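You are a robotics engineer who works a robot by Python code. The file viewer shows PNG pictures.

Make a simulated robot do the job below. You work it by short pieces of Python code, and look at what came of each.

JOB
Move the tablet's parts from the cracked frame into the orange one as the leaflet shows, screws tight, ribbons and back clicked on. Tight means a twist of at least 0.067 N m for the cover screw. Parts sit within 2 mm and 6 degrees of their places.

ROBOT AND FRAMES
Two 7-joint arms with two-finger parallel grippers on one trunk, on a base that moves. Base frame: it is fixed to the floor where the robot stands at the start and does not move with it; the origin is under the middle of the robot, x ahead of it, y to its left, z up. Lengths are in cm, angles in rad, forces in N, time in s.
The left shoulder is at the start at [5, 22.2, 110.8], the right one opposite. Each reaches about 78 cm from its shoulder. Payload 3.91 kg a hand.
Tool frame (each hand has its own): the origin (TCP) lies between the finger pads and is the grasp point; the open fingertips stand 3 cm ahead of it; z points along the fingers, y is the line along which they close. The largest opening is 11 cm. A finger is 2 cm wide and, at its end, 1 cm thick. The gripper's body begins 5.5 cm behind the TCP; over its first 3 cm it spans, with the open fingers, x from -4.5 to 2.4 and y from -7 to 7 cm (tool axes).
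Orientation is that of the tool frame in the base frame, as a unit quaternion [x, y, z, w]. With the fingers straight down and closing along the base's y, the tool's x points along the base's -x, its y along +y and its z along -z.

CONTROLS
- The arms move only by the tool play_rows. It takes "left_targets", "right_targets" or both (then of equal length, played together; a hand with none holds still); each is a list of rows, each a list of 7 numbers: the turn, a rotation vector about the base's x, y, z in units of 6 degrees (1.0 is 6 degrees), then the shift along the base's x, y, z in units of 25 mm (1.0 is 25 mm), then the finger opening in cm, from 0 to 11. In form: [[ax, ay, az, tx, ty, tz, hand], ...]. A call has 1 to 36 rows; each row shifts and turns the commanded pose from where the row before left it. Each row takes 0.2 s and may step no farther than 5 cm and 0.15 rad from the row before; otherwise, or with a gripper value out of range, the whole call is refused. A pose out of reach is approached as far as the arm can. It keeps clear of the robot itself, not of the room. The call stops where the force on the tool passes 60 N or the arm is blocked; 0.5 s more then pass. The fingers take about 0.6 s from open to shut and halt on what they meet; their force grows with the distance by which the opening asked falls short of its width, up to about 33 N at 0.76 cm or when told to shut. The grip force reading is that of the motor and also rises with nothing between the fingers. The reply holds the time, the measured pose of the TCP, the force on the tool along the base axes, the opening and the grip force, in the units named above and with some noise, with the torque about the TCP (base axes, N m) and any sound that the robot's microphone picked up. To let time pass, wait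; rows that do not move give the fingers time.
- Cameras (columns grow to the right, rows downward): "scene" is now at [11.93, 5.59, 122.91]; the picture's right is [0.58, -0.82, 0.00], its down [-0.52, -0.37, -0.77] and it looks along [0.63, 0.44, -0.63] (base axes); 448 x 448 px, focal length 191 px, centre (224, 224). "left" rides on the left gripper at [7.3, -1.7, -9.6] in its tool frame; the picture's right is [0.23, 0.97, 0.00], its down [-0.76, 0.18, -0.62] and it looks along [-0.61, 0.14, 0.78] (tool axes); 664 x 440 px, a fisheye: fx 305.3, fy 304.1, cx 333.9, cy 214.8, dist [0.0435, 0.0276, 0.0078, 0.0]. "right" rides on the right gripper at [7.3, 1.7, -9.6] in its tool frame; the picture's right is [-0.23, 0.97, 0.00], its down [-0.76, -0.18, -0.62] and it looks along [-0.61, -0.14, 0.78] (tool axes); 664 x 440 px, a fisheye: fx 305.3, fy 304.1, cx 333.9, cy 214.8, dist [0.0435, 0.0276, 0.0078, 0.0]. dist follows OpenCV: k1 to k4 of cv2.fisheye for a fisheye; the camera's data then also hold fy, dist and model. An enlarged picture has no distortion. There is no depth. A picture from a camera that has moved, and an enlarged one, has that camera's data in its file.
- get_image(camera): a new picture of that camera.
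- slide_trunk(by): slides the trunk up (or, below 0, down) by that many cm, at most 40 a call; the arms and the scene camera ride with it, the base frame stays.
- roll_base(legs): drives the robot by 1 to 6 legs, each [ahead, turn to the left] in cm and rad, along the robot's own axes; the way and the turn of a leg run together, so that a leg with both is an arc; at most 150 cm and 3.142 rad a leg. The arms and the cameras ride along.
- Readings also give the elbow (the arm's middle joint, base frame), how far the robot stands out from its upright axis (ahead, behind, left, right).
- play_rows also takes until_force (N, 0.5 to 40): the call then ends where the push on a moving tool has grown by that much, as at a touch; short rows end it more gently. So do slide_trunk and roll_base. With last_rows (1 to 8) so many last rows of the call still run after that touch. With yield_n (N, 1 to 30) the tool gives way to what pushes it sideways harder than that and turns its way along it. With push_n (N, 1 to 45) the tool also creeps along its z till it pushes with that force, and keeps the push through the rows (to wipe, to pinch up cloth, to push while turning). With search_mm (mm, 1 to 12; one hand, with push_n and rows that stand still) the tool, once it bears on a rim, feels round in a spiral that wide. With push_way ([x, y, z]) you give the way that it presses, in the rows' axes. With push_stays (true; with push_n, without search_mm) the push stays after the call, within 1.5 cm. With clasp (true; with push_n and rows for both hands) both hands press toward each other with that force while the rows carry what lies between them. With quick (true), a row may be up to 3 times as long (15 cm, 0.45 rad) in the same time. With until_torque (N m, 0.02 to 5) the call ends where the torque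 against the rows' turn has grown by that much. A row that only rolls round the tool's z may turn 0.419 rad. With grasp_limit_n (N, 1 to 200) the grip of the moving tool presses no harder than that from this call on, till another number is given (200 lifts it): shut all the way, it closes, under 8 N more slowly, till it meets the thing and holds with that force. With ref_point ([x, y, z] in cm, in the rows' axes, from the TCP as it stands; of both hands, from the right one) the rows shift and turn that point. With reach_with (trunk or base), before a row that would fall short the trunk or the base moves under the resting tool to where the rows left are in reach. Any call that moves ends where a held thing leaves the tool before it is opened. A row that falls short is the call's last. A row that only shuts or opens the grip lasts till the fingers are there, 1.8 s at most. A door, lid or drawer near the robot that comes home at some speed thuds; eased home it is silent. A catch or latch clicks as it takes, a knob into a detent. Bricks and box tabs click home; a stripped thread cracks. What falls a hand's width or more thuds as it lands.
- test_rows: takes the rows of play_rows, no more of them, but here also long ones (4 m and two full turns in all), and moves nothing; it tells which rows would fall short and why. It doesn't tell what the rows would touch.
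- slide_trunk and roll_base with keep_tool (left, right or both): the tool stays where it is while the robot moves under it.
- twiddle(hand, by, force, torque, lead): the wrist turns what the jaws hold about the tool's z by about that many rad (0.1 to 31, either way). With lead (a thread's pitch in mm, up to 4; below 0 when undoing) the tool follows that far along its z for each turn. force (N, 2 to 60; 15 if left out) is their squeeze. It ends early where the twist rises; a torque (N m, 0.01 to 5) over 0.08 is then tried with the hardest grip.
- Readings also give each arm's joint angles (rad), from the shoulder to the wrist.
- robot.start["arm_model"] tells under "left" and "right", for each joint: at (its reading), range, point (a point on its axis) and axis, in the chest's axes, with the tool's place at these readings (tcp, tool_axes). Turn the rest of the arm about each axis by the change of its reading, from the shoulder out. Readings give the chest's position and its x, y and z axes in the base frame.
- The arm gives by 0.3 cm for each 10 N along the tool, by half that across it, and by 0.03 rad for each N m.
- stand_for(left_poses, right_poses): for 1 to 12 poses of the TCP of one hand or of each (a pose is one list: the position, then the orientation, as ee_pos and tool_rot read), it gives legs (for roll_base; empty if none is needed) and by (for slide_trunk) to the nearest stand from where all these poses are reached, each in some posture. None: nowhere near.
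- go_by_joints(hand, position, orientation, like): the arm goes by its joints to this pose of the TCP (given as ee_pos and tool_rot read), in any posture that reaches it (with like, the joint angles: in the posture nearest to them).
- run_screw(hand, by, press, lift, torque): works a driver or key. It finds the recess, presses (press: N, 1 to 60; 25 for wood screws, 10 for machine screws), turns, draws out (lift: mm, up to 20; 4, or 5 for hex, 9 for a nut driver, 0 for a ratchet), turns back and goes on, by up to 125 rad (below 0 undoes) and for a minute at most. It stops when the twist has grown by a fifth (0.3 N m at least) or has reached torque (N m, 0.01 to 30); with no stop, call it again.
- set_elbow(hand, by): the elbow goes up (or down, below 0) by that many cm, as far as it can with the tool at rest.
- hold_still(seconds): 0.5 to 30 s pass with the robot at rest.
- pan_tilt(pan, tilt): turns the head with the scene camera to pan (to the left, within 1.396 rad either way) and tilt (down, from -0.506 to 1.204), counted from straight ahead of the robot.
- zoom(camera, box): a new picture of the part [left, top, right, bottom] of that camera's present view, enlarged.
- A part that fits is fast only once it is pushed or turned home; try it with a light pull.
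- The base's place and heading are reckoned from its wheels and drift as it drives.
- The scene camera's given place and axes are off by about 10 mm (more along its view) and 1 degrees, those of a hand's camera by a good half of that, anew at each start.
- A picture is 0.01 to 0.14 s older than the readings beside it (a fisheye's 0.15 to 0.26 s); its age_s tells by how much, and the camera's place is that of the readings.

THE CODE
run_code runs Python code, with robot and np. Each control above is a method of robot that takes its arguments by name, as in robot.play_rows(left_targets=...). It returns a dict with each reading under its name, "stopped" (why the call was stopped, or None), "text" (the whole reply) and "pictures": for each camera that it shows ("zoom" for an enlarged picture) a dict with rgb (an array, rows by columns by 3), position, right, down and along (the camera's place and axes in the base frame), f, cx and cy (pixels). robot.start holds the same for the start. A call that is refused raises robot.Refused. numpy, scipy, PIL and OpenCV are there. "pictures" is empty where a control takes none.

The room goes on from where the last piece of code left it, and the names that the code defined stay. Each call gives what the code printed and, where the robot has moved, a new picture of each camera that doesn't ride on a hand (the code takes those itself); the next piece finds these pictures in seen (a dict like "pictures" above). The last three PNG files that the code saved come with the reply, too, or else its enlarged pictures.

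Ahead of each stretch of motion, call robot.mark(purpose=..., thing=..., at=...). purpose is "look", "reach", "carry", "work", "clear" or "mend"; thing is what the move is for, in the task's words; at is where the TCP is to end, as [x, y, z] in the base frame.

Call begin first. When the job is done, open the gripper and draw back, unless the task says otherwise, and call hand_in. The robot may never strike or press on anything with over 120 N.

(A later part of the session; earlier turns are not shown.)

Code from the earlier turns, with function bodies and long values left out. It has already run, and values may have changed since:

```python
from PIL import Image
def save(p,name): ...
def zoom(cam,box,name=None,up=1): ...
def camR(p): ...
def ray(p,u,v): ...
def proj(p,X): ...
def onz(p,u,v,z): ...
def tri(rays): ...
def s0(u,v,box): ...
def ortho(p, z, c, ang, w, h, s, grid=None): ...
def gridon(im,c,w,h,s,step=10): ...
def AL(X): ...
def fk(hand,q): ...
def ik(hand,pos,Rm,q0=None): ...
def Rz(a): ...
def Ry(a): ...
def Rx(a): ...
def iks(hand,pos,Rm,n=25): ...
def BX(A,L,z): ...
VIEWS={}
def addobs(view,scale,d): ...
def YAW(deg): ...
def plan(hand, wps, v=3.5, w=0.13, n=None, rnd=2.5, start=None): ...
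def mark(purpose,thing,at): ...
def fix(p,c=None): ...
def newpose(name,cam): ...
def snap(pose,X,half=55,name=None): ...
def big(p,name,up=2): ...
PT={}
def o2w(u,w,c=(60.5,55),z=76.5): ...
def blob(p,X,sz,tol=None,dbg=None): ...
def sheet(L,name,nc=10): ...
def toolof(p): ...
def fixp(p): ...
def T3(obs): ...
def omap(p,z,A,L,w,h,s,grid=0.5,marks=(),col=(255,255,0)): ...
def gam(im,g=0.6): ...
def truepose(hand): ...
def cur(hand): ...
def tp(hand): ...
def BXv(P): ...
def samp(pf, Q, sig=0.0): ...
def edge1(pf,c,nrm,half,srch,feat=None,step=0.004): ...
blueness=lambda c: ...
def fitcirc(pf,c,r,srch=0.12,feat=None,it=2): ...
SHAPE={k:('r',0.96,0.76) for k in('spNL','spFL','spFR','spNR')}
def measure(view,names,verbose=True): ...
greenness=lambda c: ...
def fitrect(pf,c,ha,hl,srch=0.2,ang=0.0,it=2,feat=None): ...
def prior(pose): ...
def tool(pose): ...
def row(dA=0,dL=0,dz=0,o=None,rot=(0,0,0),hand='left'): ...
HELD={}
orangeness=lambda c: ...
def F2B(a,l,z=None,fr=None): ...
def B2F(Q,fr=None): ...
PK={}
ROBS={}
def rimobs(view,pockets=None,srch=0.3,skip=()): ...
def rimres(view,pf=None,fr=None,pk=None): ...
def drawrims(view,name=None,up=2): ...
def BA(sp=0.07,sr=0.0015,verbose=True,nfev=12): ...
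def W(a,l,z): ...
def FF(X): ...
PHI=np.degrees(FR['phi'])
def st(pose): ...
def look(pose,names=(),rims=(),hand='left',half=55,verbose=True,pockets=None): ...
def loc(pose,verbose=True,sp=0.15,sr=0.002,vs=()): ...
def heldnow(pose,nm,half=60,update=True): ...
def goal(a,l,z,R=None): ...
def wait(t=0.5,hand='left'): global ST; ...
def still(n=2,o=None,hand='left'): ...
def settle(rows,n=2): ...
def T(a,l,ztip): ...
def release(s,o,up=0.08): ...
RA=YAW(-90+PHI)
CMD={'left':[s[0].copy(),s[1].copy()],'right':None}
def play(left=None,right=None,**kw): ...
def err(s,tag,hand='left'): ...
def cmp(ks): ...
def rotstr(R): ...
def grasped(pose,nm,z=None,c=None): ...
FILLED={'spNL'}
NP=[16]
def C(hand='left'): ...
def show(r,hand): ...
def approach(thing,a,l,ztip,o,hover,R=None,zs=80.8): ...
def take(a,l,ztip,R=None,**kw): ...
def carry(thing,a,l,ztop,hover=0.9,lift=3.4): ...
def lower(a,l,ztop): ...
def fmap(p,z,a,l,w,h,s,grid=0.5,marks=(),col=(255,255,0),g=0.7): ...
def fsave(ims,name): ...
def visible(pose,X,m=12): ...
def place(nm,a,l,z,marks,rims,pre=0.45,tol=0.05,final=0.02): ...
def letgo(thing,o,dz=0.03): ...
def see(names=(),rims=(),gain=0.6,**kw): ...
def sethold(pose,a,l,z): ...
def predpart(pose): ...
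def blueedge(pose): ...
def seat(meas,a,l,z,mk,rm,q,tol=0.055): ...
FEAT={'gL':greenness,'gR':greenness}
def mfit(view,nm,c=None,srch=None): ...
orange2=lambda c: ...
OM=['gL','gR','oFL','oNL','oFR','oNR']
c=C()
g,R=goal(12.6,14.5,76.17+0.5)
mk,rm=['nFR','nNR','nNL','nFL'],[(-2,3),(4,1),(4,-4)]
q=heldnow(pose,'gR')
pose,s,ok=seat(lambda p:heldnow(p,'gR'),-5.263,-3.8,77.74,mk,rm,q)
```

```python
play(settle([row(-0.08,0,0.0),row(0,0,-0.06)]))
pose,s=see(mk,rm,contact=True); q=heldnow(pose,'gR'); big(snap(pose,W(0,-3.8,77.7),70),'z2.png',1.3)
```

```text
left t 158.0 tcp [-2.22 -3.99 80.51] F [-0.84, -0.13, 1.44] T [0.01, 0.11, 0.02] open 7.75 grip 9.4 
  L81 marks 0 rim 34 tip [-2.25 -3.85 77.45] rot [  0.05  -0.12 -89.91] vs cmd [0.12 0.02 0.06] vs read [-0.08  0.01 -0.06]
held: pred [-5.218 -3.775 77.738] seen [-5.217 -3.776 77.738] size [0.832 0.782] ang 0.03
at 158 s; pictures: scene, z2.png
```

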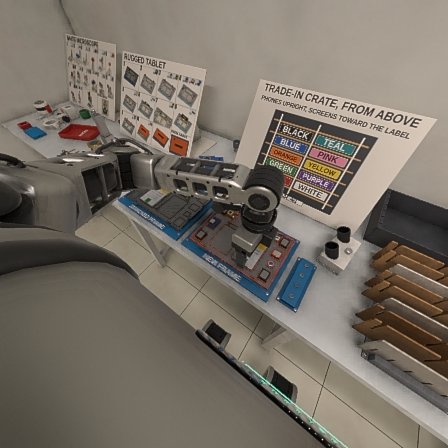

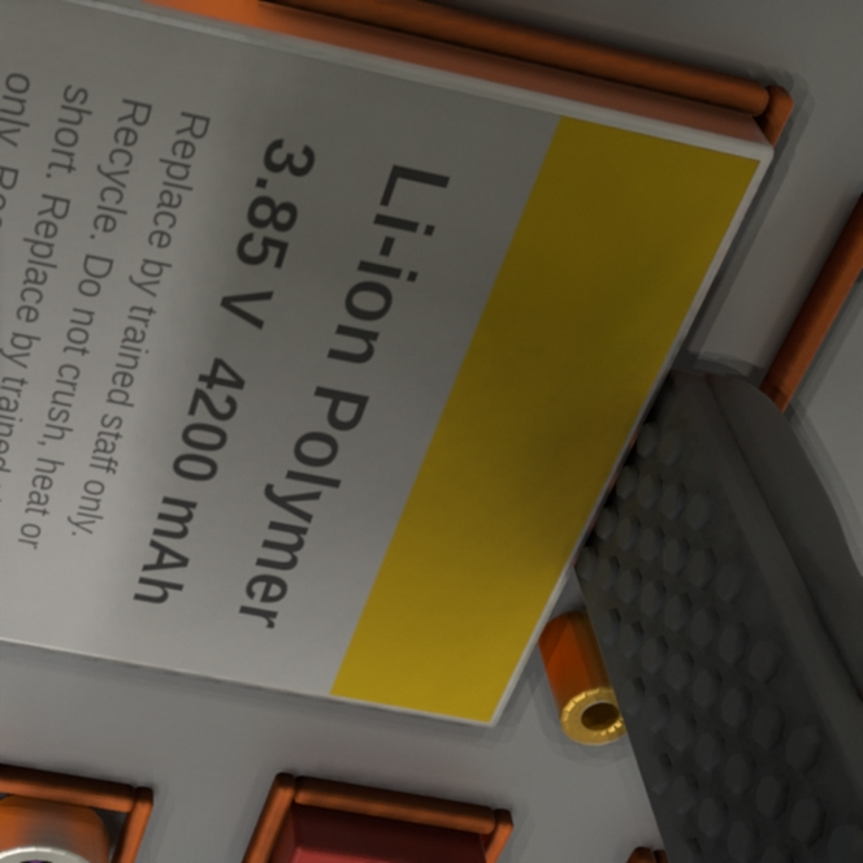

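```python
letgo('right battery',8.25,dz=0.05); FILLED.add('batR')
approach('left battery',-2.37,31.8,77.47,8.25,78.7,zs=80.3)
pose,s=see(OM); snap(pose,W(4.8,28,77.6),110,'board1')
take(-2.35,31.8,77.47)
OM.remove('gL')
pose,s=see(OM,contact=True); grasped(pose,'gL'); big(snap(pose,W(-2.3,31.8,77.7),130),'z1.png',1); snap(pose,W(4.8,28,77.6),110,'board2')
carry('left battery',-5.263,3.8,77.74,hover=1.3,lift=3.2)
mk,rm=['nFR','nNR','nNL','nFL'],[(4,5),(4,0),(-4,7)]
pose,s=see(mk,rm); q=heldnow(pose,'gL')
lower(-5.263,3.8,77.74+0.36)
pose,s=see(mk,rm); q=heldnow(pose,'gL'); big(snap(pose,W(-2.3,3.8,78),130),'z2.png',1.3)
```

```text
left t 158.8 tcp [-2.21 -3.98 80.51] F [-0.1, -0.4, 0.5] T [0.0, -0.01, 0.0] open 8.27 grip 0.0 
left t 161.9 tcp [-2.45 31.8  81.77] F [0.29, 0.01, 0.14] T [0.01, 0.01, 0.0] open 8.27 grip 0.1 
  L82 marks 2 rim 0 tip [-2.49 31.87 78.76] rot [ -0.02  -0.06 -89.91] vs cmd [-0.12  0.07  0.06] vs read [-0.04 -0.02 -0.03]
left t 163.1 tcp [-2.17 31.81 80.5 ] F [0.0, -0.6, -0.9] T [-0.04, -0.03, -0.02] open 8.27 grip 0.0 
left t 164.3 tcp [-2.27 31.66 80.5 ] F [-1.48, -0.15, 0.05] T [-0.03, 0.07, -0.04] open 7.78 grip 9.6 
  L83 marks 1 rim 0 tip [-2.26 31.67 77.48] rot [  0.12   0.46 -89.81] vs cmd [ 0.12 -0.14  0.01] vs read [ 0.01 -0.04  0.01]
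held at [ 0.096 -2.973  2.759] yaw 90.12 part [-5.231 31.759 77.74 ] size [0.838 0.786]
left t 167.1 tcp [-1.92  3.35 81.82] F [0.34, 0.08, -0.7] T [-0.01, -0.01, 0.02] open 7.78 grip 9.8 
  L84 marks 1 rim 32 tip [-1.91  3.46 78.84] rot [  0.08   0.27 -89.84] vs cmd [ 0.39 -0.25  0.04] vs read [-0.02  0.05 -0.01]
left t 167.7 tcp [-1.92  3.34 81.79] F [0.14, -0.09, -0.46] T [-0.01, 0.0, -0.01] open 7.78 grip 10.1 
  L85 marks 1 rim 32 tip [-1.92  3.46 78.81] rot [  0.06   0.27 -89.84] vs cmd [ 0.39 -0.24  0.01] vs read [-0.02  0.08 -0.02]
held: pred [-4.888  3.551 79.067] seen [-4.887  3.552 79.067] size [0.836 0.786] ang 0.13
left t 169.0 tcp [-2.31  3.74 80.85] F [-0.14, -0.39, -0.76] T [0.01, -0.02, 0.0] open 7.78 grip 9.8 
  L86 marks 1 rim 29 tip [-2.32  3.7  77.85] rot [  0.15   0.34 -89.83] vs cmd [-0.01 -0.   -0.01] vs read [ 0.   -0.06 -0.07]
held: pred [-5.294  3.795 78.11 ] seen [-5.295  3.796 78.11 ] size [0.836 0.785] ang 0.16
at 169 s; pictures: scene, z1.png, z2.png
```

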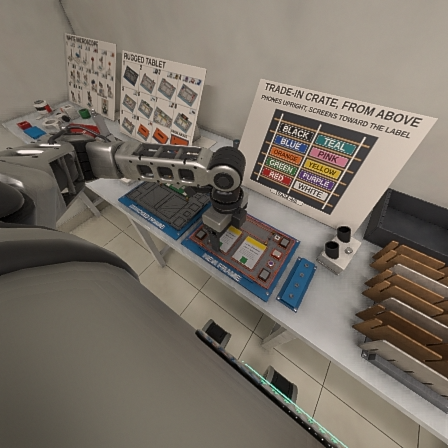

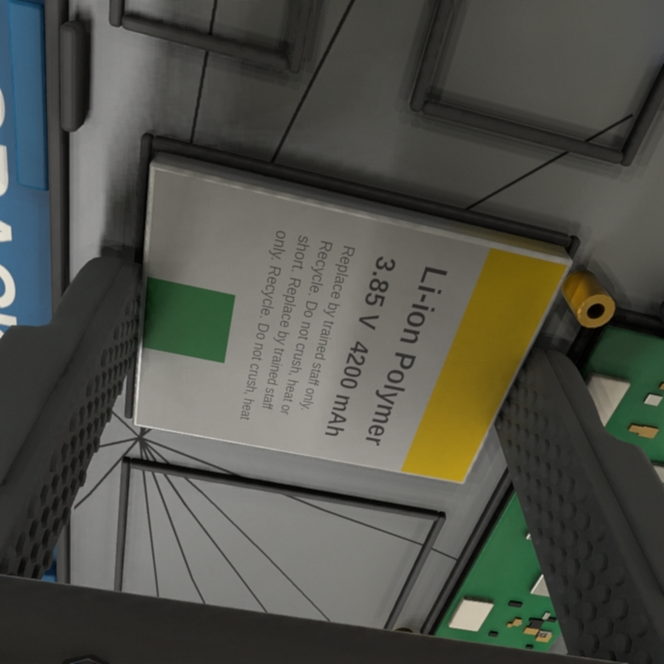

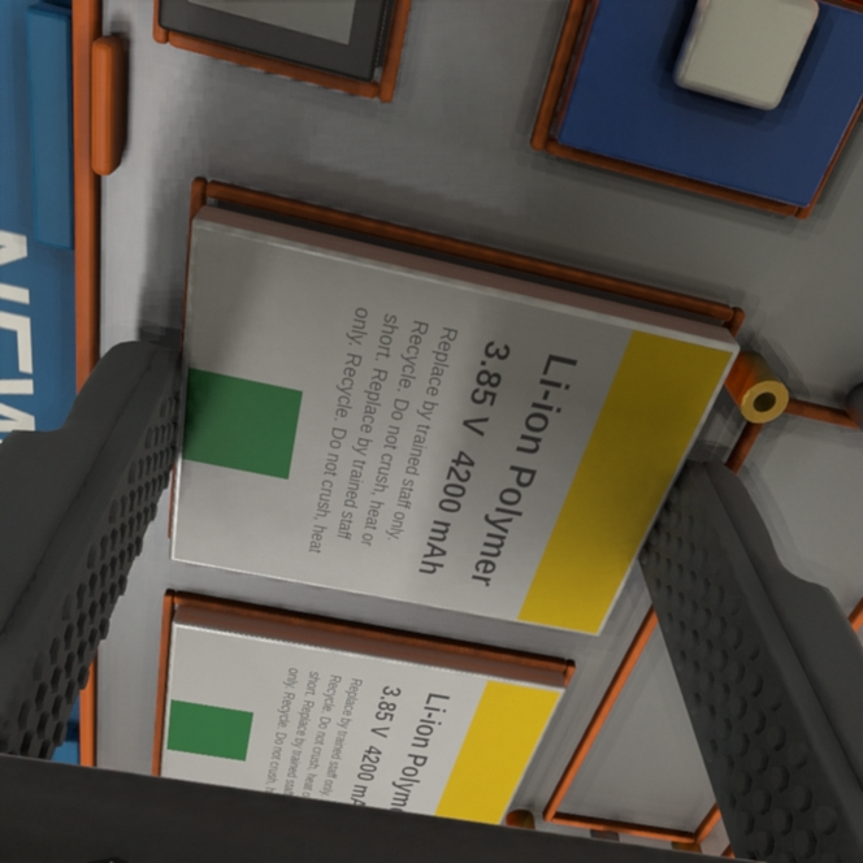

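```python
pose,s,ok=seat(lambda p:heldnow(p,'gL'),-5.263,3.8,77.74,mk,rm,q)
big(snap(pose,W(-2.3,3.8,77.7),130),'z1.png',1)
Image.fromarray(np.vstack([fmap(v,77.5,4.8,28,14,5.5,90,marks=[(4.8,28,1.8,5.5)]) for v in('board0','sockR','rib5')])).save('z2.png')
```

```text
left t 169.9 tcp [-2.25  3.7  80.69] F [0.14, -0.88, 1.22] T [-0.01, 0.01, 0.04] open 7.78 grip 9.4 
  L87 marks 1 rim 26 tip [-2.3   3.74 77.61] rot [  0.03  -0.19 -89.82] vs cmd [-0.02  0.05  0.11] vs read [ 0.   -0.06 -0.04]
held: pred [-5.276  3.84  77.844] seen [-5.272  3.835 77.844] size [0.836 0.786] ang -0.01
OFFSET [-0.009  0.035  0.104] NOT OK
at 170 s; pictures: scene, z1.png, z2.png
```

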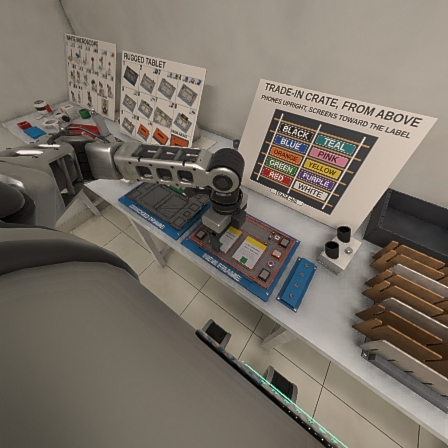

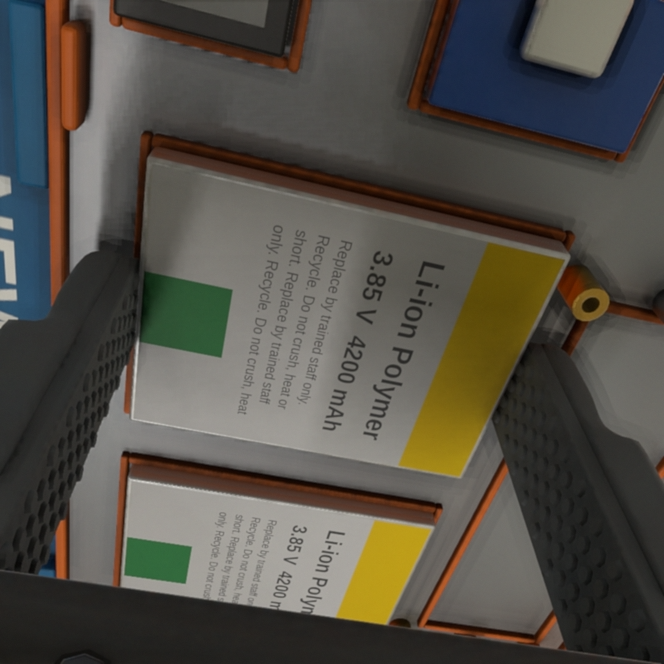

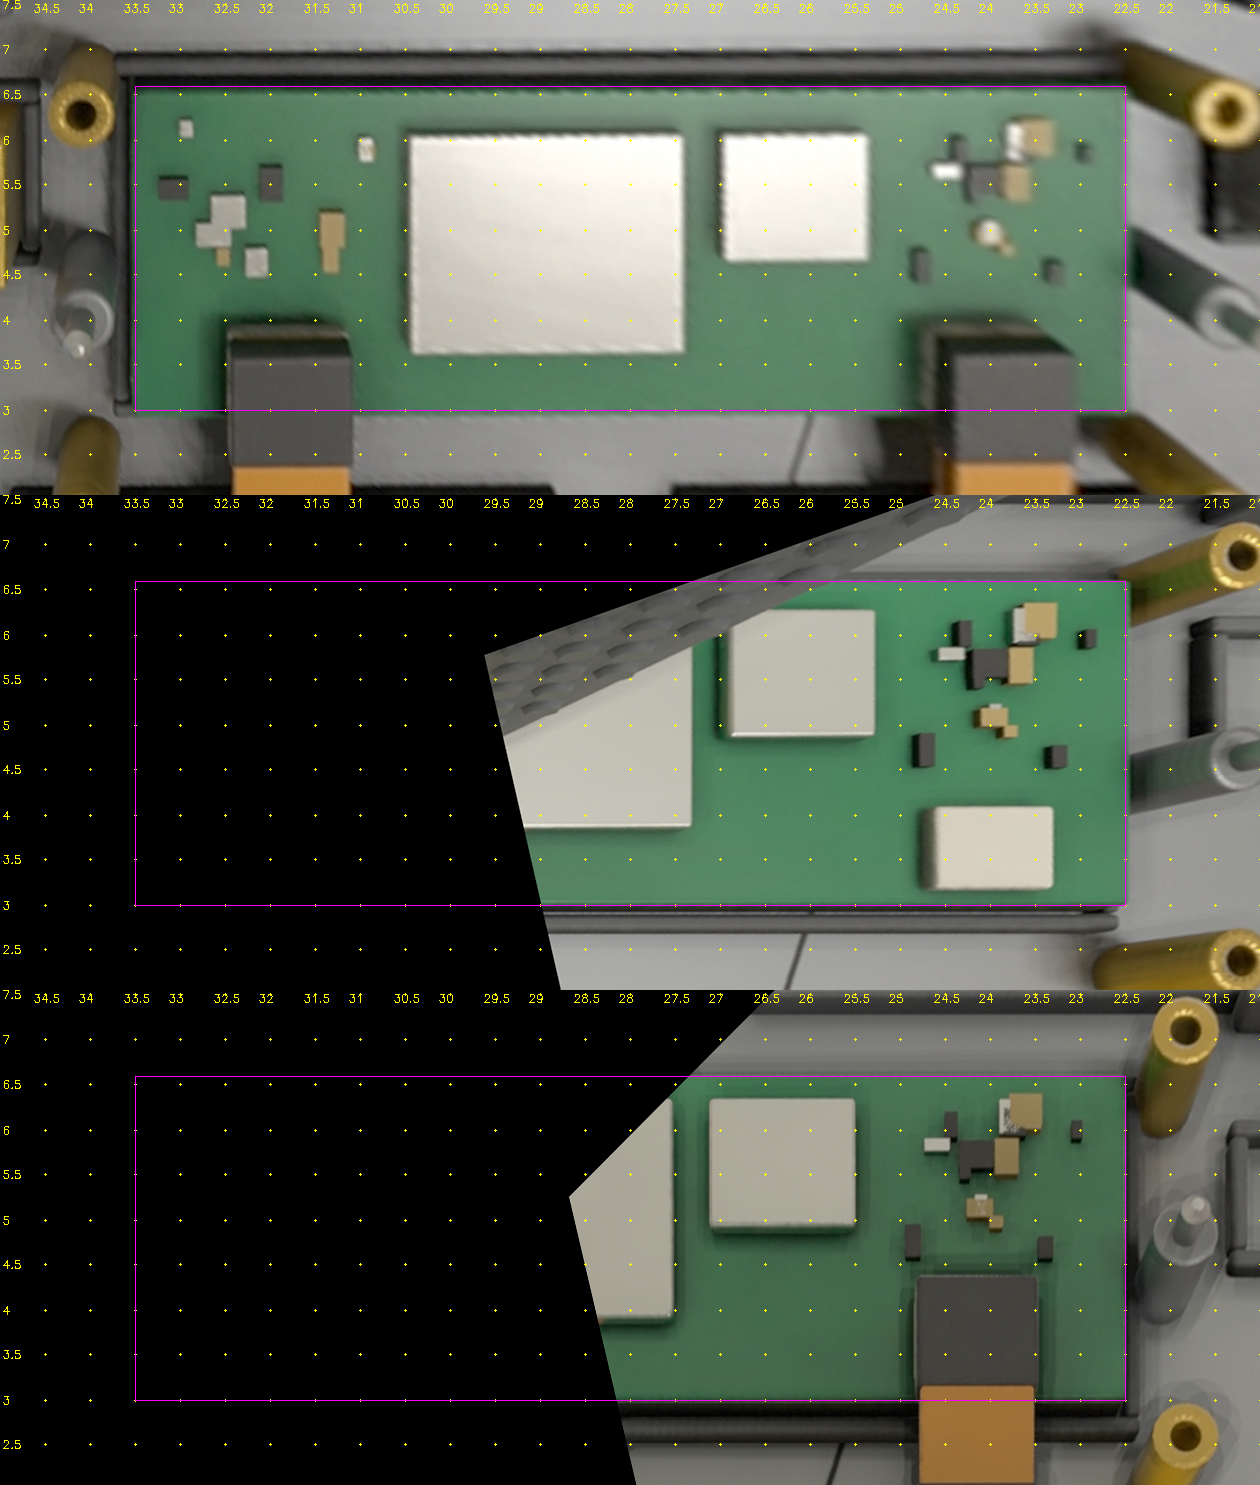

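```python
play(settle([row(0,-0.08,0.0),row(0,0,-0.07)]))
pose,s=see(mk,rm,contact=True); q=heldnow(pose,'gL'); big(snap(pose,W(-2.3,3.8,77.7),130),'z1.png',1.3)
```

```text
left t 170.8 tcp [-2.29  3.66 80.48] F [0.55, 0.63, 0.26] T [0.02, 0.01, 0.0] open 7.78 grip 9.7 
  L88 marks 1 rim 26 tip [-2.35  3.69 77.49] rot [ -0.02  -0.19 -89.86] vs cmd [-0.07  0.08  0.06] vs read [-0.04  0.   -0.06]
held: pred [-5.322  3.788 77.721] seen [-5.325  3.79  77.721] size [0.836 0.785] ang -0.05
at 171 s; pictures: scene, z1.png
```

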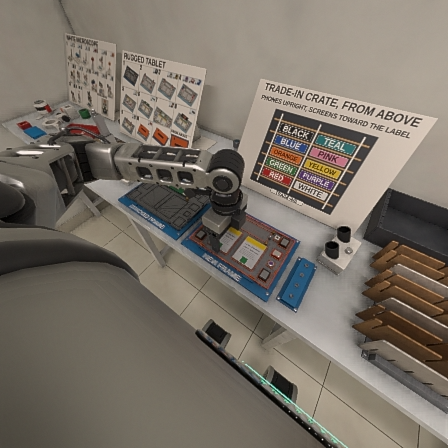

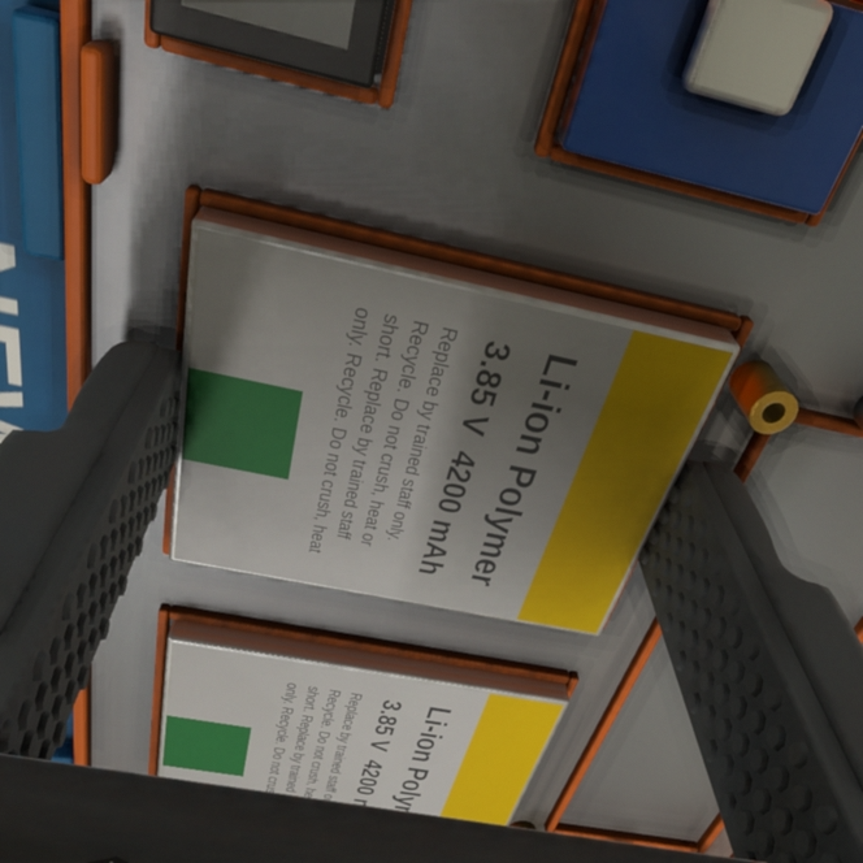

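```python
letgo('left battery',8.25,dz=0.05); FILLED.add('batL')
approach('main board',4.76,28,77.42,4.15,78.7,zs=80.3)
NP[0]+=1; pose='L%d'%NP[0]; s=look(pose,OM); print(AL(s[0]-CMD['left'][0]))
def boardfit(pose,q,tag='b'):
    # q: board centre (frame coords); returns the measured edges' offsets
    for i,dl in enumerate((4,0,-4)): snap(pose,W(q[0],q[1]+dl,q[2]),65,pose+tag+str(i))
    out={}
    for nm,pts,n,v in [('left',[(-1.2,5.5),(0,5.5),(1.2,5.5)],(0,1,0),0),('near',[(-1.8,5),(-1.8,2.6)],(-1,0,0),0),('far',[(1.8,5),(1.8,3.5)],(1,0,0),0),('right',[(-0.9,-5.5),(0,-5.5)],(0,-1,0),2)]:
        pf=fixp(VIEWS[pose+tag+str(v)]); e=[edge1(pf,F2B(q[0]+a,q[1]+l,q[2]),np.array(n,float),0.25,0.25,greenness) for a,l in pts]
        out[nm]=np.array([np.nan if x is None else x for x in e])
    print({k:v.round(3).tolist() for k,v in out.items()}); return out
boardfit(pose,(4.8,28,77.5)); big(snap(pose,W(4.8,29,77.5),130),'z1.png',1.3)
```

```text
left t 171.6 tcp [-2.3   3.65 80.47] F [0.3, 0.4, -0.1] T [-0.01, -0.03, -0.02] open 8.25 grip 0.2 
left t 174.5 tcp [ 4.81 28.06 81.53] F [0.25, 0.44, -0.59] T [-0.02, -0.02, 0.03] open 4.34 grip 0.0 
loc L89 [] rim pts 0 shift [0. 0. 0.] res med/max None
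L89 tip(frame) [ 4.837 28.037 78.548] rot [ -0.17  -0.18 -89.71]
[ 0.067  0.047 -0.152]
{'left': [-0.04, -0.039, -0.035], 'near': [-0.066, -0.071], 'far': [0.054, 0.064], 'right': [0.017, 0.023]}
at 174 s; pictures: scene, z1.png
```

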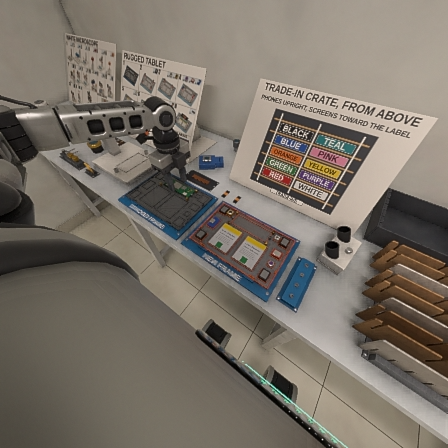

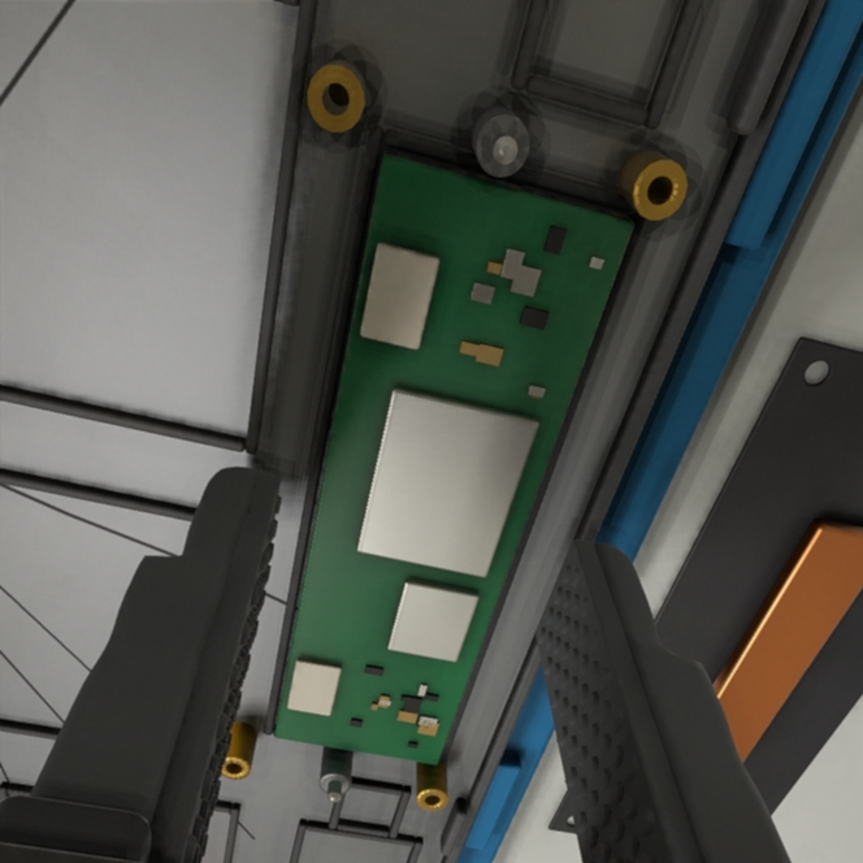

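```python
true=s[0]+BX(-0.064,0.03,0); CMD['left'][0]+=0.6*(true-CMD['left'][0])
rows=plan('left',[(T(4.77,28,78.1),RA,None),(T(4.77,28,77.42),RA,None)],v=0.7,rnd=0.2,start=C())
for x in rows: x[6]=4.0
play(settle(rows))
play([row(o=0)]+still(1,0),grasp_limit_n=15)
NP[0]+=1; pose='L%d'%NP[0]; s=look(pose,OM); print(AL(s[0]-CMD['left'][0]))
e=boardfit(pose,(4.8,28,77.5)); big(snap(pose,W(4.8,29,77.5),130),'z1.png',1.3)
```

```text
left t 175.7 tcp [ 4.71 28.04 80.5 ] F [0.05, -0.07, -0.34] T [0.03, 0.0, 0.0] open 4.07 grip 0.1 
left t 176.7 tcp [ 4.71 28.04 80.48] F [-0.08, 0.14, 0.14] T [0.01, 0.01, 0.0] open 3.53 grip 12.6 
loc L90 [] rim pts 0 shift [0. 0. 0.] res med/max None
L90 tip(frame) [ 4.781 28.085 77.512] rot [ -0.26  -0.17 -89.77]
[0.002 0.099 0.092]
{'left': [-0.008, -0.008, -0.002], 'near': [0.027, 0.025], 'far': [-0.015, -0.006], 'right': [0.077, 0.073]}
at 177 s; pictures: scene, z1.png
```

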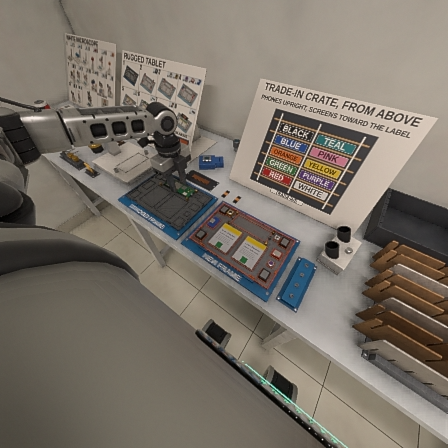

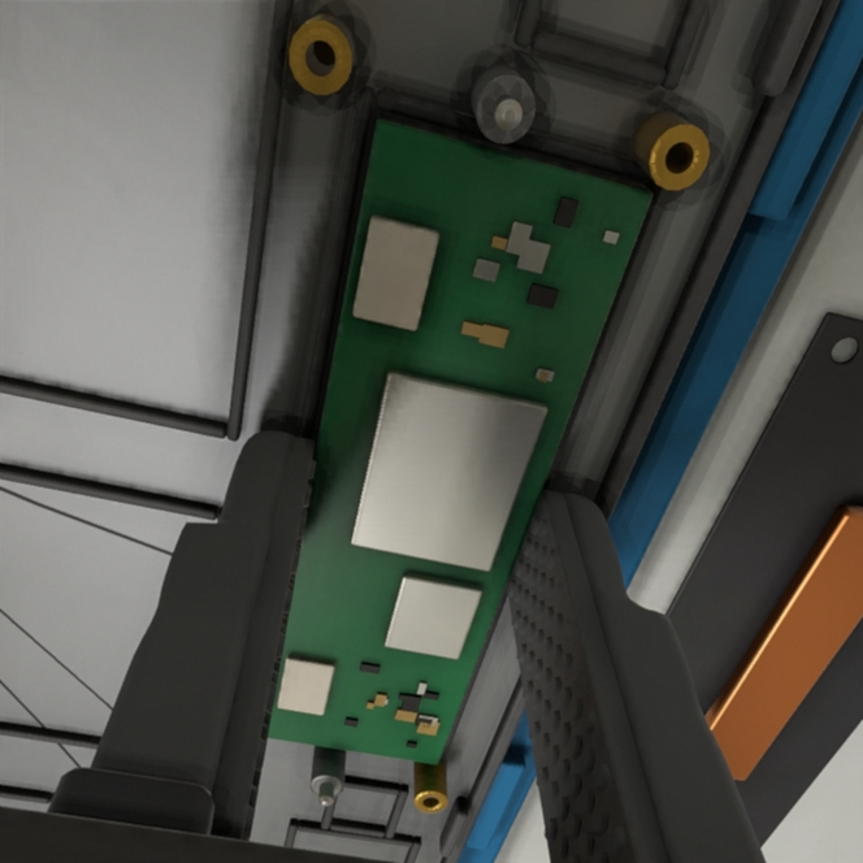

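```python
sethold(pose,4.772,28.004,77.58); HELD['yaw']=89.95
for v in ['L85r0','L85r1','L85r2','L78r0','L78r2','L63r0','L51r3']:
    keep=ROBS[v]; o=rimobs(v,[k for k in PK],srch=0.12); e=rimres(v); d={}
    for x,y in zip(o,e): d.setdefault((x[0],x[1],x[2]),[]).append(y)
    print(v,{k:(len(y),round(float(np.mean(y)),3)) for k,y in d.items() if k[0]!='board'}); ROBS[v]=keep
```

```text
held [-0.082 -0.009  2.932]
L85r0 {('gold', 1, -1): (1, -0.011), ('batL', 0, 1): (1, 0.0), ('batL', 1, 1): (2, -0.0)}
L85r1 {}
L85r2 {('spNL', 0, 1): (2, -0.003), ('spNL', 1, -1): (3, -0.02), ('blue', 1, -1): (1, -0.036), ('batL', 0, -1): (4, -0.004), ('batL', 1, 1): (7, -0.002)}
L78r0 {('batL', 0, 1): (2, 0.0), ('batL', 1, -1): (7, -0.002), ('batR', 1, 1): (7, 0.002)}
L78r2 {('red', 0, 1): (2, 0.005), ('batR', 1, 1): (3, 0.002)}
L63r0 {('red', 1, 1): (3, 0.007), ('pur', 0, 1): (2, -0.006), ('pur', 0, -1): (1, -0.002), ('batR', 0, 1): (3, 0.001), ('batR', 1, -1): (6, -0.002)}
L51r3 {('batL', 0, 1): (1, -0.002), ('batL', 1, 1): (4, -0.001)}
at 177 s; pictures: none, as the robot has not moved
```

```python
carry('main board',4.8,0,77.5,hover=1.9,lift=3.4)
ALLPK=list(PK)
mk,rm=['nFR','nNR','nNL','nFL'],[(4,6),(0,3),(0,-3),(-5,1)]
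pose,s=see(mk,rm,pockets=ALLPK); q=predpart(pose); print(q.round(3)); e=boardfit(pose,q); big(snap(pose,W(4.8,1,78.5),130),'z1.png',1.3)
```

```text
left t 179.5 tcp [ 4.72  0.28 82.54] F [-0.02, -0.28, -0.56] T [-0.02, 0.0, 0.0] open 3.52 grip 13.5 
  L91 marks 0 rim 22 tip [ 4.73  0.24 79.51] rot [ -0.25  -0.14 -89.76] vs cmd [-0.09  0.17  0.17] vs read [ 0.05 -0.04 -0.03]
left t 180.1 tcp [ 4.73  0.27 82.53] F [-0.34, -0.4, -0.49] T [-0.01, 0.01, 0.02] open 3.52 grip 12.2 
  L92 marks 0 rim 22 tip [ 4.73  0.23 79.49] rot [ -0.25  -0.12 -89.78] vs cmd [-0.08  0.16  0.16] vs read [ 0.04 -0.04 -0.03]
[ 4.722  0.15  79.56 ]
{'left': [-0.003, 0.001, 0.005], 'near': [0.001, -0.009], 'far': [-0.016, -0.016], 'right': [-0.003, -0.01]}
at 180 s; pictures: scene, z1.png
```

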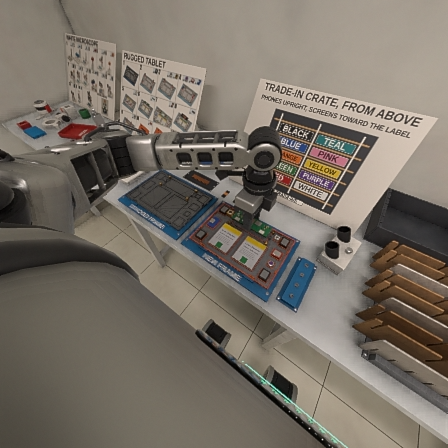

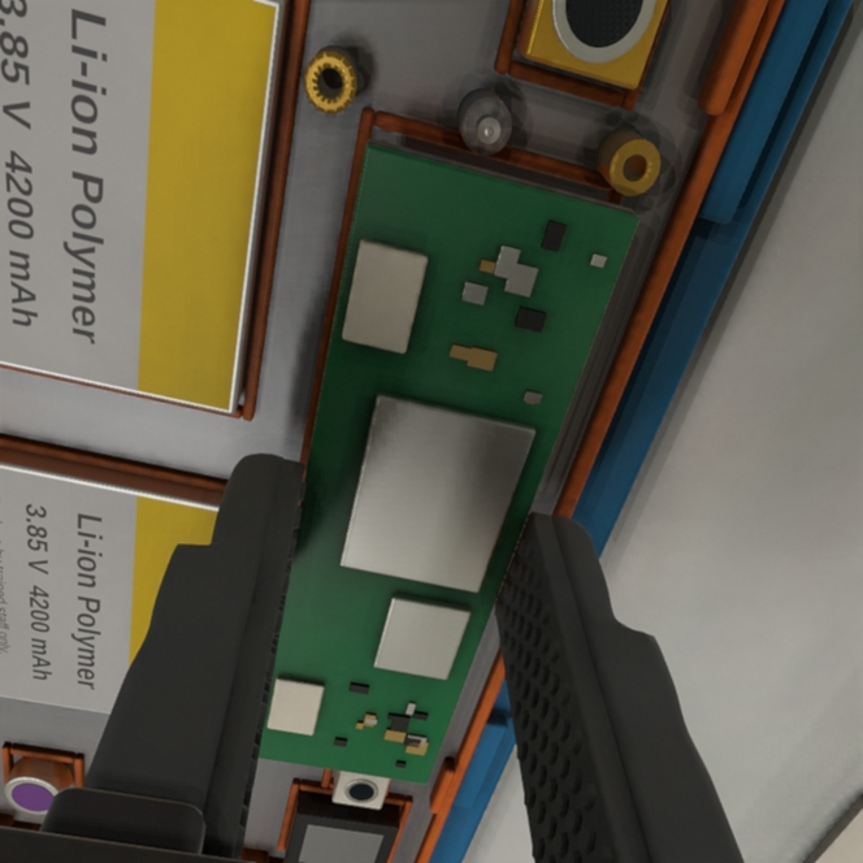

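```python
NEWM={'N'+k:(k,a,l,z) for k,a,l,z in [('gL',-5.32,3.79,77.74),('gR',-5.22,-3.78,77.74),('goldlens',5.5,7.63,78.09),('whlens',5.53,-7.62,77.99),('pur',-2.05,-9.72,77.82),('red',1.26,-9.66,77.84),('spNL',-5.54,9.81,77.94),('spFL',5.47,9.82,77.94),('spFR',5.46,-9.83,77.94),('spNR',-5.5,-9.77,77.94)]}
SEEN={k:[] for k in NEWM}
for k,(b,a,l,z) in NEWM.items():
    PT[k]=W(a,l,z); SHAPE[k]=SHAPE[b]
    if b in FEAT: FEAT[k]=FEAT[b]
def survey(pose):
    out=[]
    for k in NEWM:
        if visible(pose,PT[k]):
            snap(pose,PT[k],55,pose+'v'+k); f=mfit(pose+'v'+k,k)
            if f is not None: q=FF(BXv(f[0])); SEEN[k].append((pose,q)); out.append('%s %s'%(k,q[:2].round(3)))
    print('  survey',' | '.join(out))
survey(pose)
c=C(); g,R=goal(4.8,0,77.5+0.38); mid=g.copy(); mid[2]=c[0][2]-0.3
play(settle(plan('left',[(mid,R,None),(g,R,None)],v=0.6,rnd=0.2,start=c)))
pose,s=see(mk,rm,pockets=ALLPK); q=predpart(pose); print(q.round(3)); e=boardfit(pose,q); big(snap(pose,W(4.8,2,77.8),110),'z1.png',1.3); survey(pose)
```

```text
survey NgL [-5.318  3.8  ] | NgR [-5.231 -3.812] | Ngoldlens [5.52 7.65] | Nwhlens [ 5.576 -7.616]
left t 181.6 tcp [ 4.87 -0.05 80.69] F [0.01, -0.1, -0.28] T [0.0, -0.02, 0.02] open 3.52 grip 12.9 
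  L93 marks 0 rim 10 tip [ 4.76  0.05 77.89] rot [  0.17   0.16 -89.74] vs cmd [-0.04 -0.04  0.08] vs read [-0.06  0.06  0.12]
[ 4.749 -0.029 77.956]
{'left': [-0.011, -0.008, -0.0], 'near': [0.004, -0.005], 'far': [0.003, 0.004], 'right': [-0.04, -0.041]}
  survey NgL [-5.337  3.788] | NgR [-5.248 -3.841]
at 182 s; pictures: scene, z1.png
```

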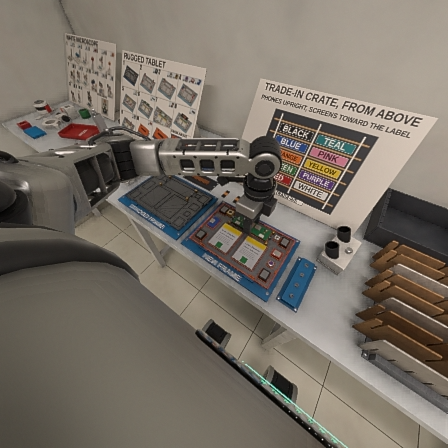

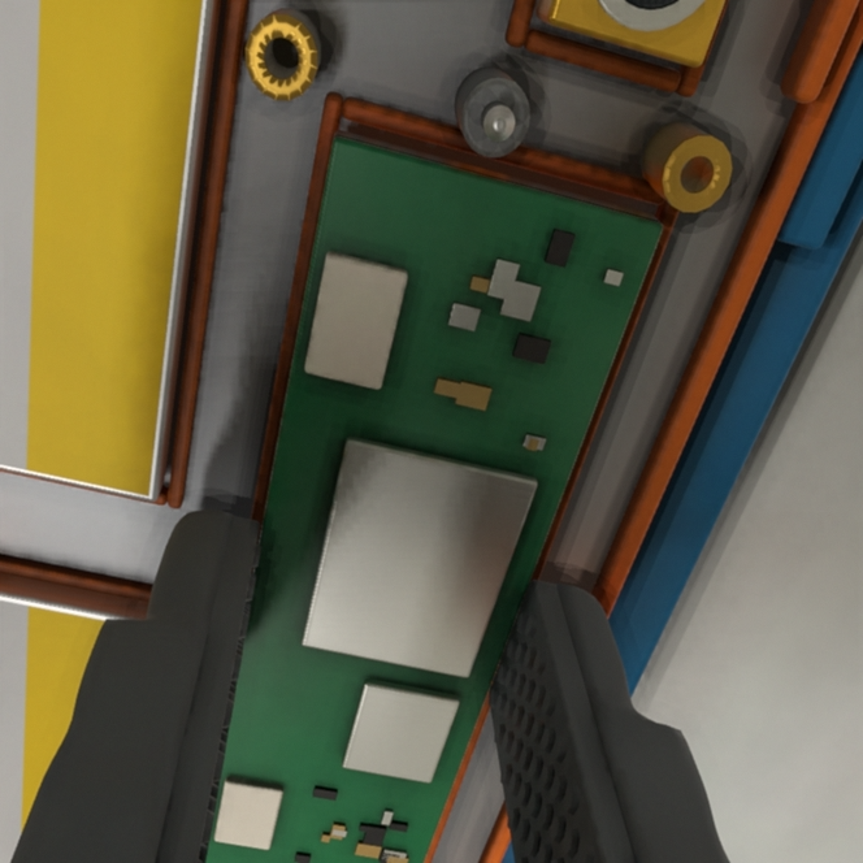

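```python
PT['NgL']=W(-5.32,3.795,77.74); PT['NgR']=W(-5.225,-3.8,77.74); PT['Ngoldlens']=W(5.51,7.645,78.09); PT['Nwhlens']=W(5.56,-7.615,77.99)
mk=['nFR','nNR','nNL','nFL','NgL','NgR','Ngoldlens','Nwhlens']
for k in('NgL','NgR'): measure(pose+'v'+k,[k],verbose=False)
s=loc(pose,vs=[pose+'r%d'%i for i in range(4)]); q=predpart(pose); print(q.round(3))
lower(4.8,0,77.5)
pose,s=see(mk,rm,pockets=ALLPK,contact=True); q=predpart(pose); print(q.round(3)); e=boardfit(pose,q); big(snap(pose,W(4.8,2,77.5),110),'z1.png',1.3)
```

```text
loc L93 ['NgL', 'NgR'] rim pts 10 shift [-0.07  0.04  0.09] res med/max (np.float64(0.2), np.float64(0.9))
L93 tip(frame) [ 4.755  0.05  77.856] rot [  0.21   0.15 -89.76]
[ 4.746 -0.031 77.923]
left t 182.5 tcp [ 4.78  0.02 80.37] F [-0.17, 0.01, 0.95] T [-0.03, -0.07, -0.01] open 3.52 grip 13.1 
  L94 marks 3 rim 7 tip [ 4.82  0.08 77.49] rot [  0.09   0.05 -89.74] vs cmd [ 0.01 -0.01  0.06] vs read [-0.08 -0.04  0.07]
[ 4.812 -0.003 77.556]
{'left': [-0.006, -0.006, 0.001], 'near': [-0.001, -0.01], 'far': [-0.005, -0.001], 'right': [-0.008, -0.006]}
at 183 s; pictures: scene, z1.png
```

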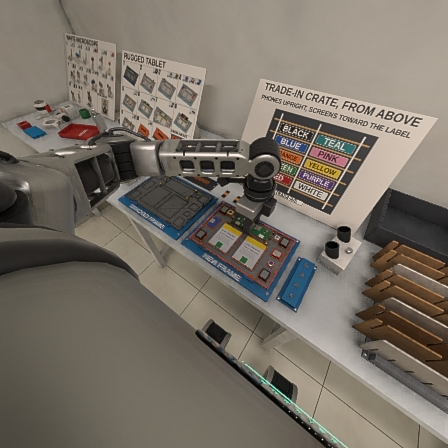

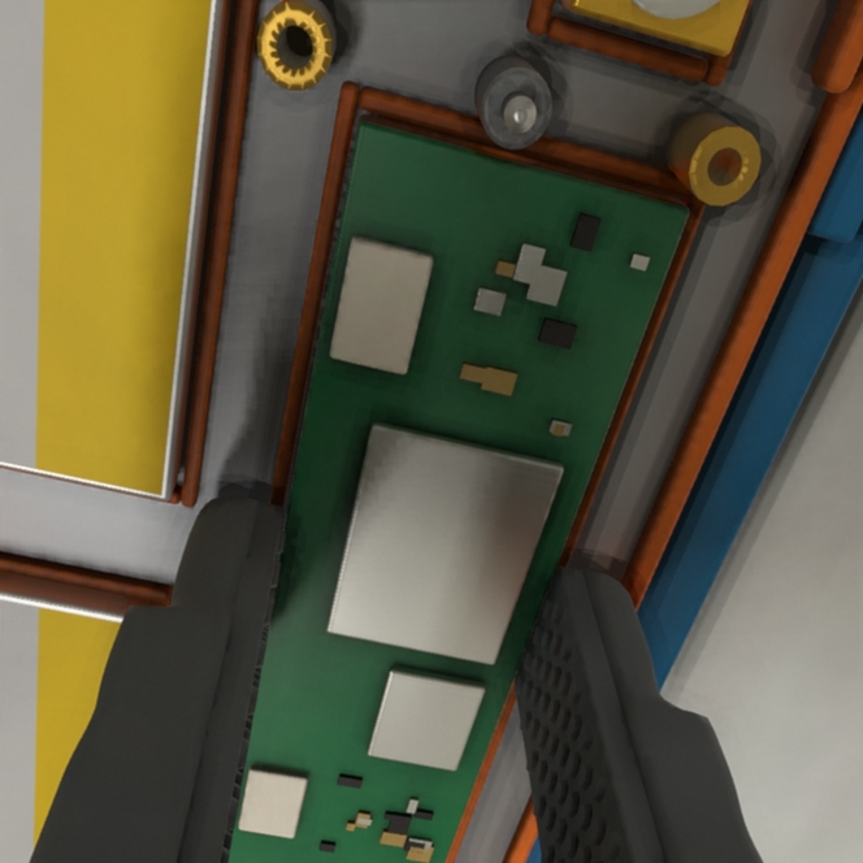

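```python
letgo('main board',4.0,dz=0.0); FILLED.add('board')
PT['ribR']=W(12.6,10,76.19)
approach('first ribbon',12.6,10,76.08,4.0,77.3,zs=79.6)
mk2,rm2=['nFL','nFR','NspFL','Ngoldlens','NgR','NgL'],[(4,5),(0,6),(2,0)]
pose,s=see(mk2,rm2,pockets=ALLPK)
snap(pose,PT['ribR'],60,pose+'h'); f=mfit(pose+'h','ribR',srch=0.35); qq=FF(BXv(f[0])); print(qq,f[1:],np.degrees(f[3])); big(VIEWS[pose+'h'],'z1.png',1)
fsave([fmap(pose+'h',76.19,qq[0],qq[1],3.5,5,120,marks=[(qq[0],qq[1],1.7,0.65)])],'z2.png')
```

```text
left t 183.6 tcp [ 4.75  0.04 80.33] F [0.14, -0.76, 0.48] T [0.01, 0.04, -0.03] open 4.19 grip 0.1 
left t 185.6 tcp [12.71 10.22 80.28] F [-0.48, -0.01, -0.35] T [0.02, 0.01, 0.0] open 3.96 grip 0.0 
  L95 marks 4 rim 6 tip [12.71 10.24 77.18] rot [  0.05  -0.   -89.78] vs cmd [ 0.11  0.23 -0.12] vs read [ 0.05  0.01 -0.02]
left t 186.2 tcp [12.71 10.24 80.28] F [0.0, 0.09, 0.33] T [-0.01, -0.02, -0.05] open 3.96 grip 0.1 
  L96 marks 4 rim 1 tip [12.7  10.23 77.17] rot [ -0.1   -0.09 -89.77] vs cmd [ 0.1   0.23 -0.13] vs read [ 0.03  0.02 -0.05]
[12.563  9.978 76.19 ] (np.float64(0.5275070309635514), np.float64(0.6677007520310998), np.float64(-0.0017832815477152437)) -0.10217450636764079
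at 186 s; pictures: scene, z1.png, z2.png
```

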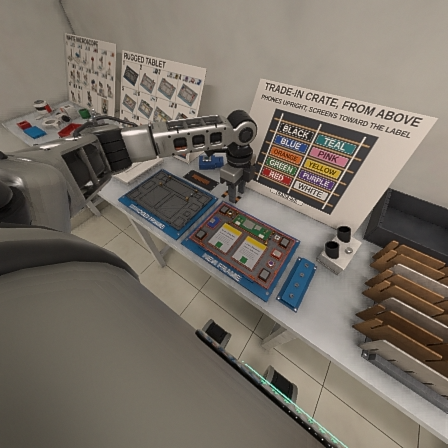

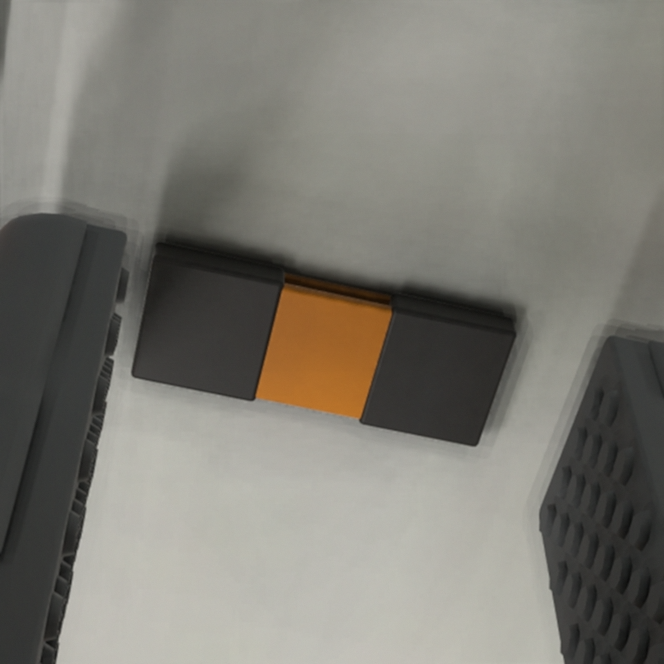

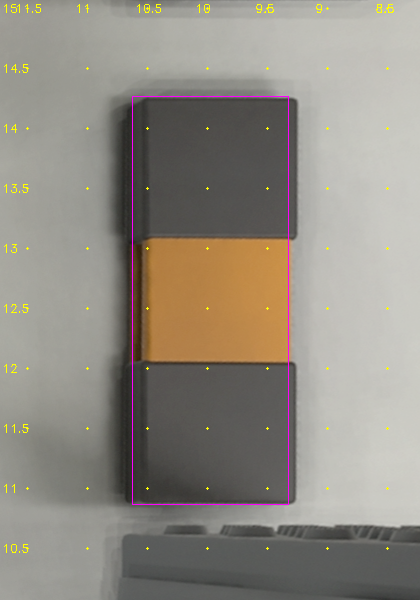

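```python
def ribfit(pose,q,update=False):
    snap(pose,W(*q),60,pose+'h'); f=mfit(pose+'h','ribR',F2B(q[0],q[1],q[2]),srch=0.3)
    c=f[0].copy(); c[1]+=-f[2]+0.605; qq=FF(BXv(c)); print('ribbon',qq.round(3),'size',np.round(f[1:3],3),'ang',round(np.degrees(f[3])-PHI,2))
    if update:
        p,R=tool(pose); HELD.clear(); HELD['p']=R.T@(BXv(c)-p); HELD['yaw']=90.0; print('held',HELD['p'].round(3))
    return qq
qq=ribfit(pose,qq)
take(qq[0],qq[1],76.08,grasp_limit_n=20)
pose,s=see(mk2,rm2,pockets=ALLPK,contact=True); qq=ribfit(pose,qq,True)
c=C(); g,R=goal(2.34,-3.8,78.055+0.8); mark('carry','first ribbon',g-[0,0,.8])
play(settle(plan('left',[(c[0]+[0,0,4.2],None,None),(g+[0,0,1.6],R,None),(g,R,None)],v=2.5,start=c,rnd=1.5)))
mk,rm=['nFR','nNR','NgL','NgR','Nwhlens','Npur','Nred'],[(0,2),(5,-3),(-4,-1),(0,-8)]
pose,s=see(mk,rm,pockets=ALLPK); q=ribfit(pose,predpart(pose),True); big(snap(pose,W(3,-3.8,78),90),'z1.png',1.3)
e=boardfit(pose,(4.8,0,77.5))
```

```text
ribbon [12.561  9.919 76.19 ] size [0.527 0.667] ang -0.23
left t 187.4 tcp [12.48  9.84 79.05] F [0.0, -0.5, -0.4] T [0.02, -0.01, 0.01] open 3.96 grip 0.0 
left t 188.2 tcp [12.48  9.84 79.05] F [-0.06, -0.14, -0.41] T [0.02, 0.0, 0.01] open 3.3 grip 16.7 
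  L97 marks 4 rim 1 tip [12.55  9.88 76.1 ] rot [ -0.04  -0.11 -89.75] vs cmd [-0.02 -0.03  0.02] vs read [ 0.05 -0.1  -0.03]
ribbon [12.545  9.927 76.19 ] size [0.527 0.67 ] ang 0.09
held [ 0.042 -0.004  2.912]
left t 190.9 tcp [ 2.24 -4.02 81.87] F [-0.09, -0.13, -0.18] T [-0.03, 0.03, -0.02] open 3.3 grip 17.5 
  L98 marks 2 rim 35 tip [ 2.25 -3.87 78.9 ] rot [  0.22   0.09 -89.81] vs cmd [-0.09 -0.05  0.13] vs read [-0.    0.09  0.03]
ribbon [ 2.248 -3.896 78.985] size [0.529 0.698] ang 0.7
held [-0.021  0.     2.912]
{'left': [nan, nan, nan], 'near': [nan, 0.001], 'far': [0.002, 0.003], 'right': [-0.003, 0.152]}
at 191 s; pictures: scene, z1.png
```

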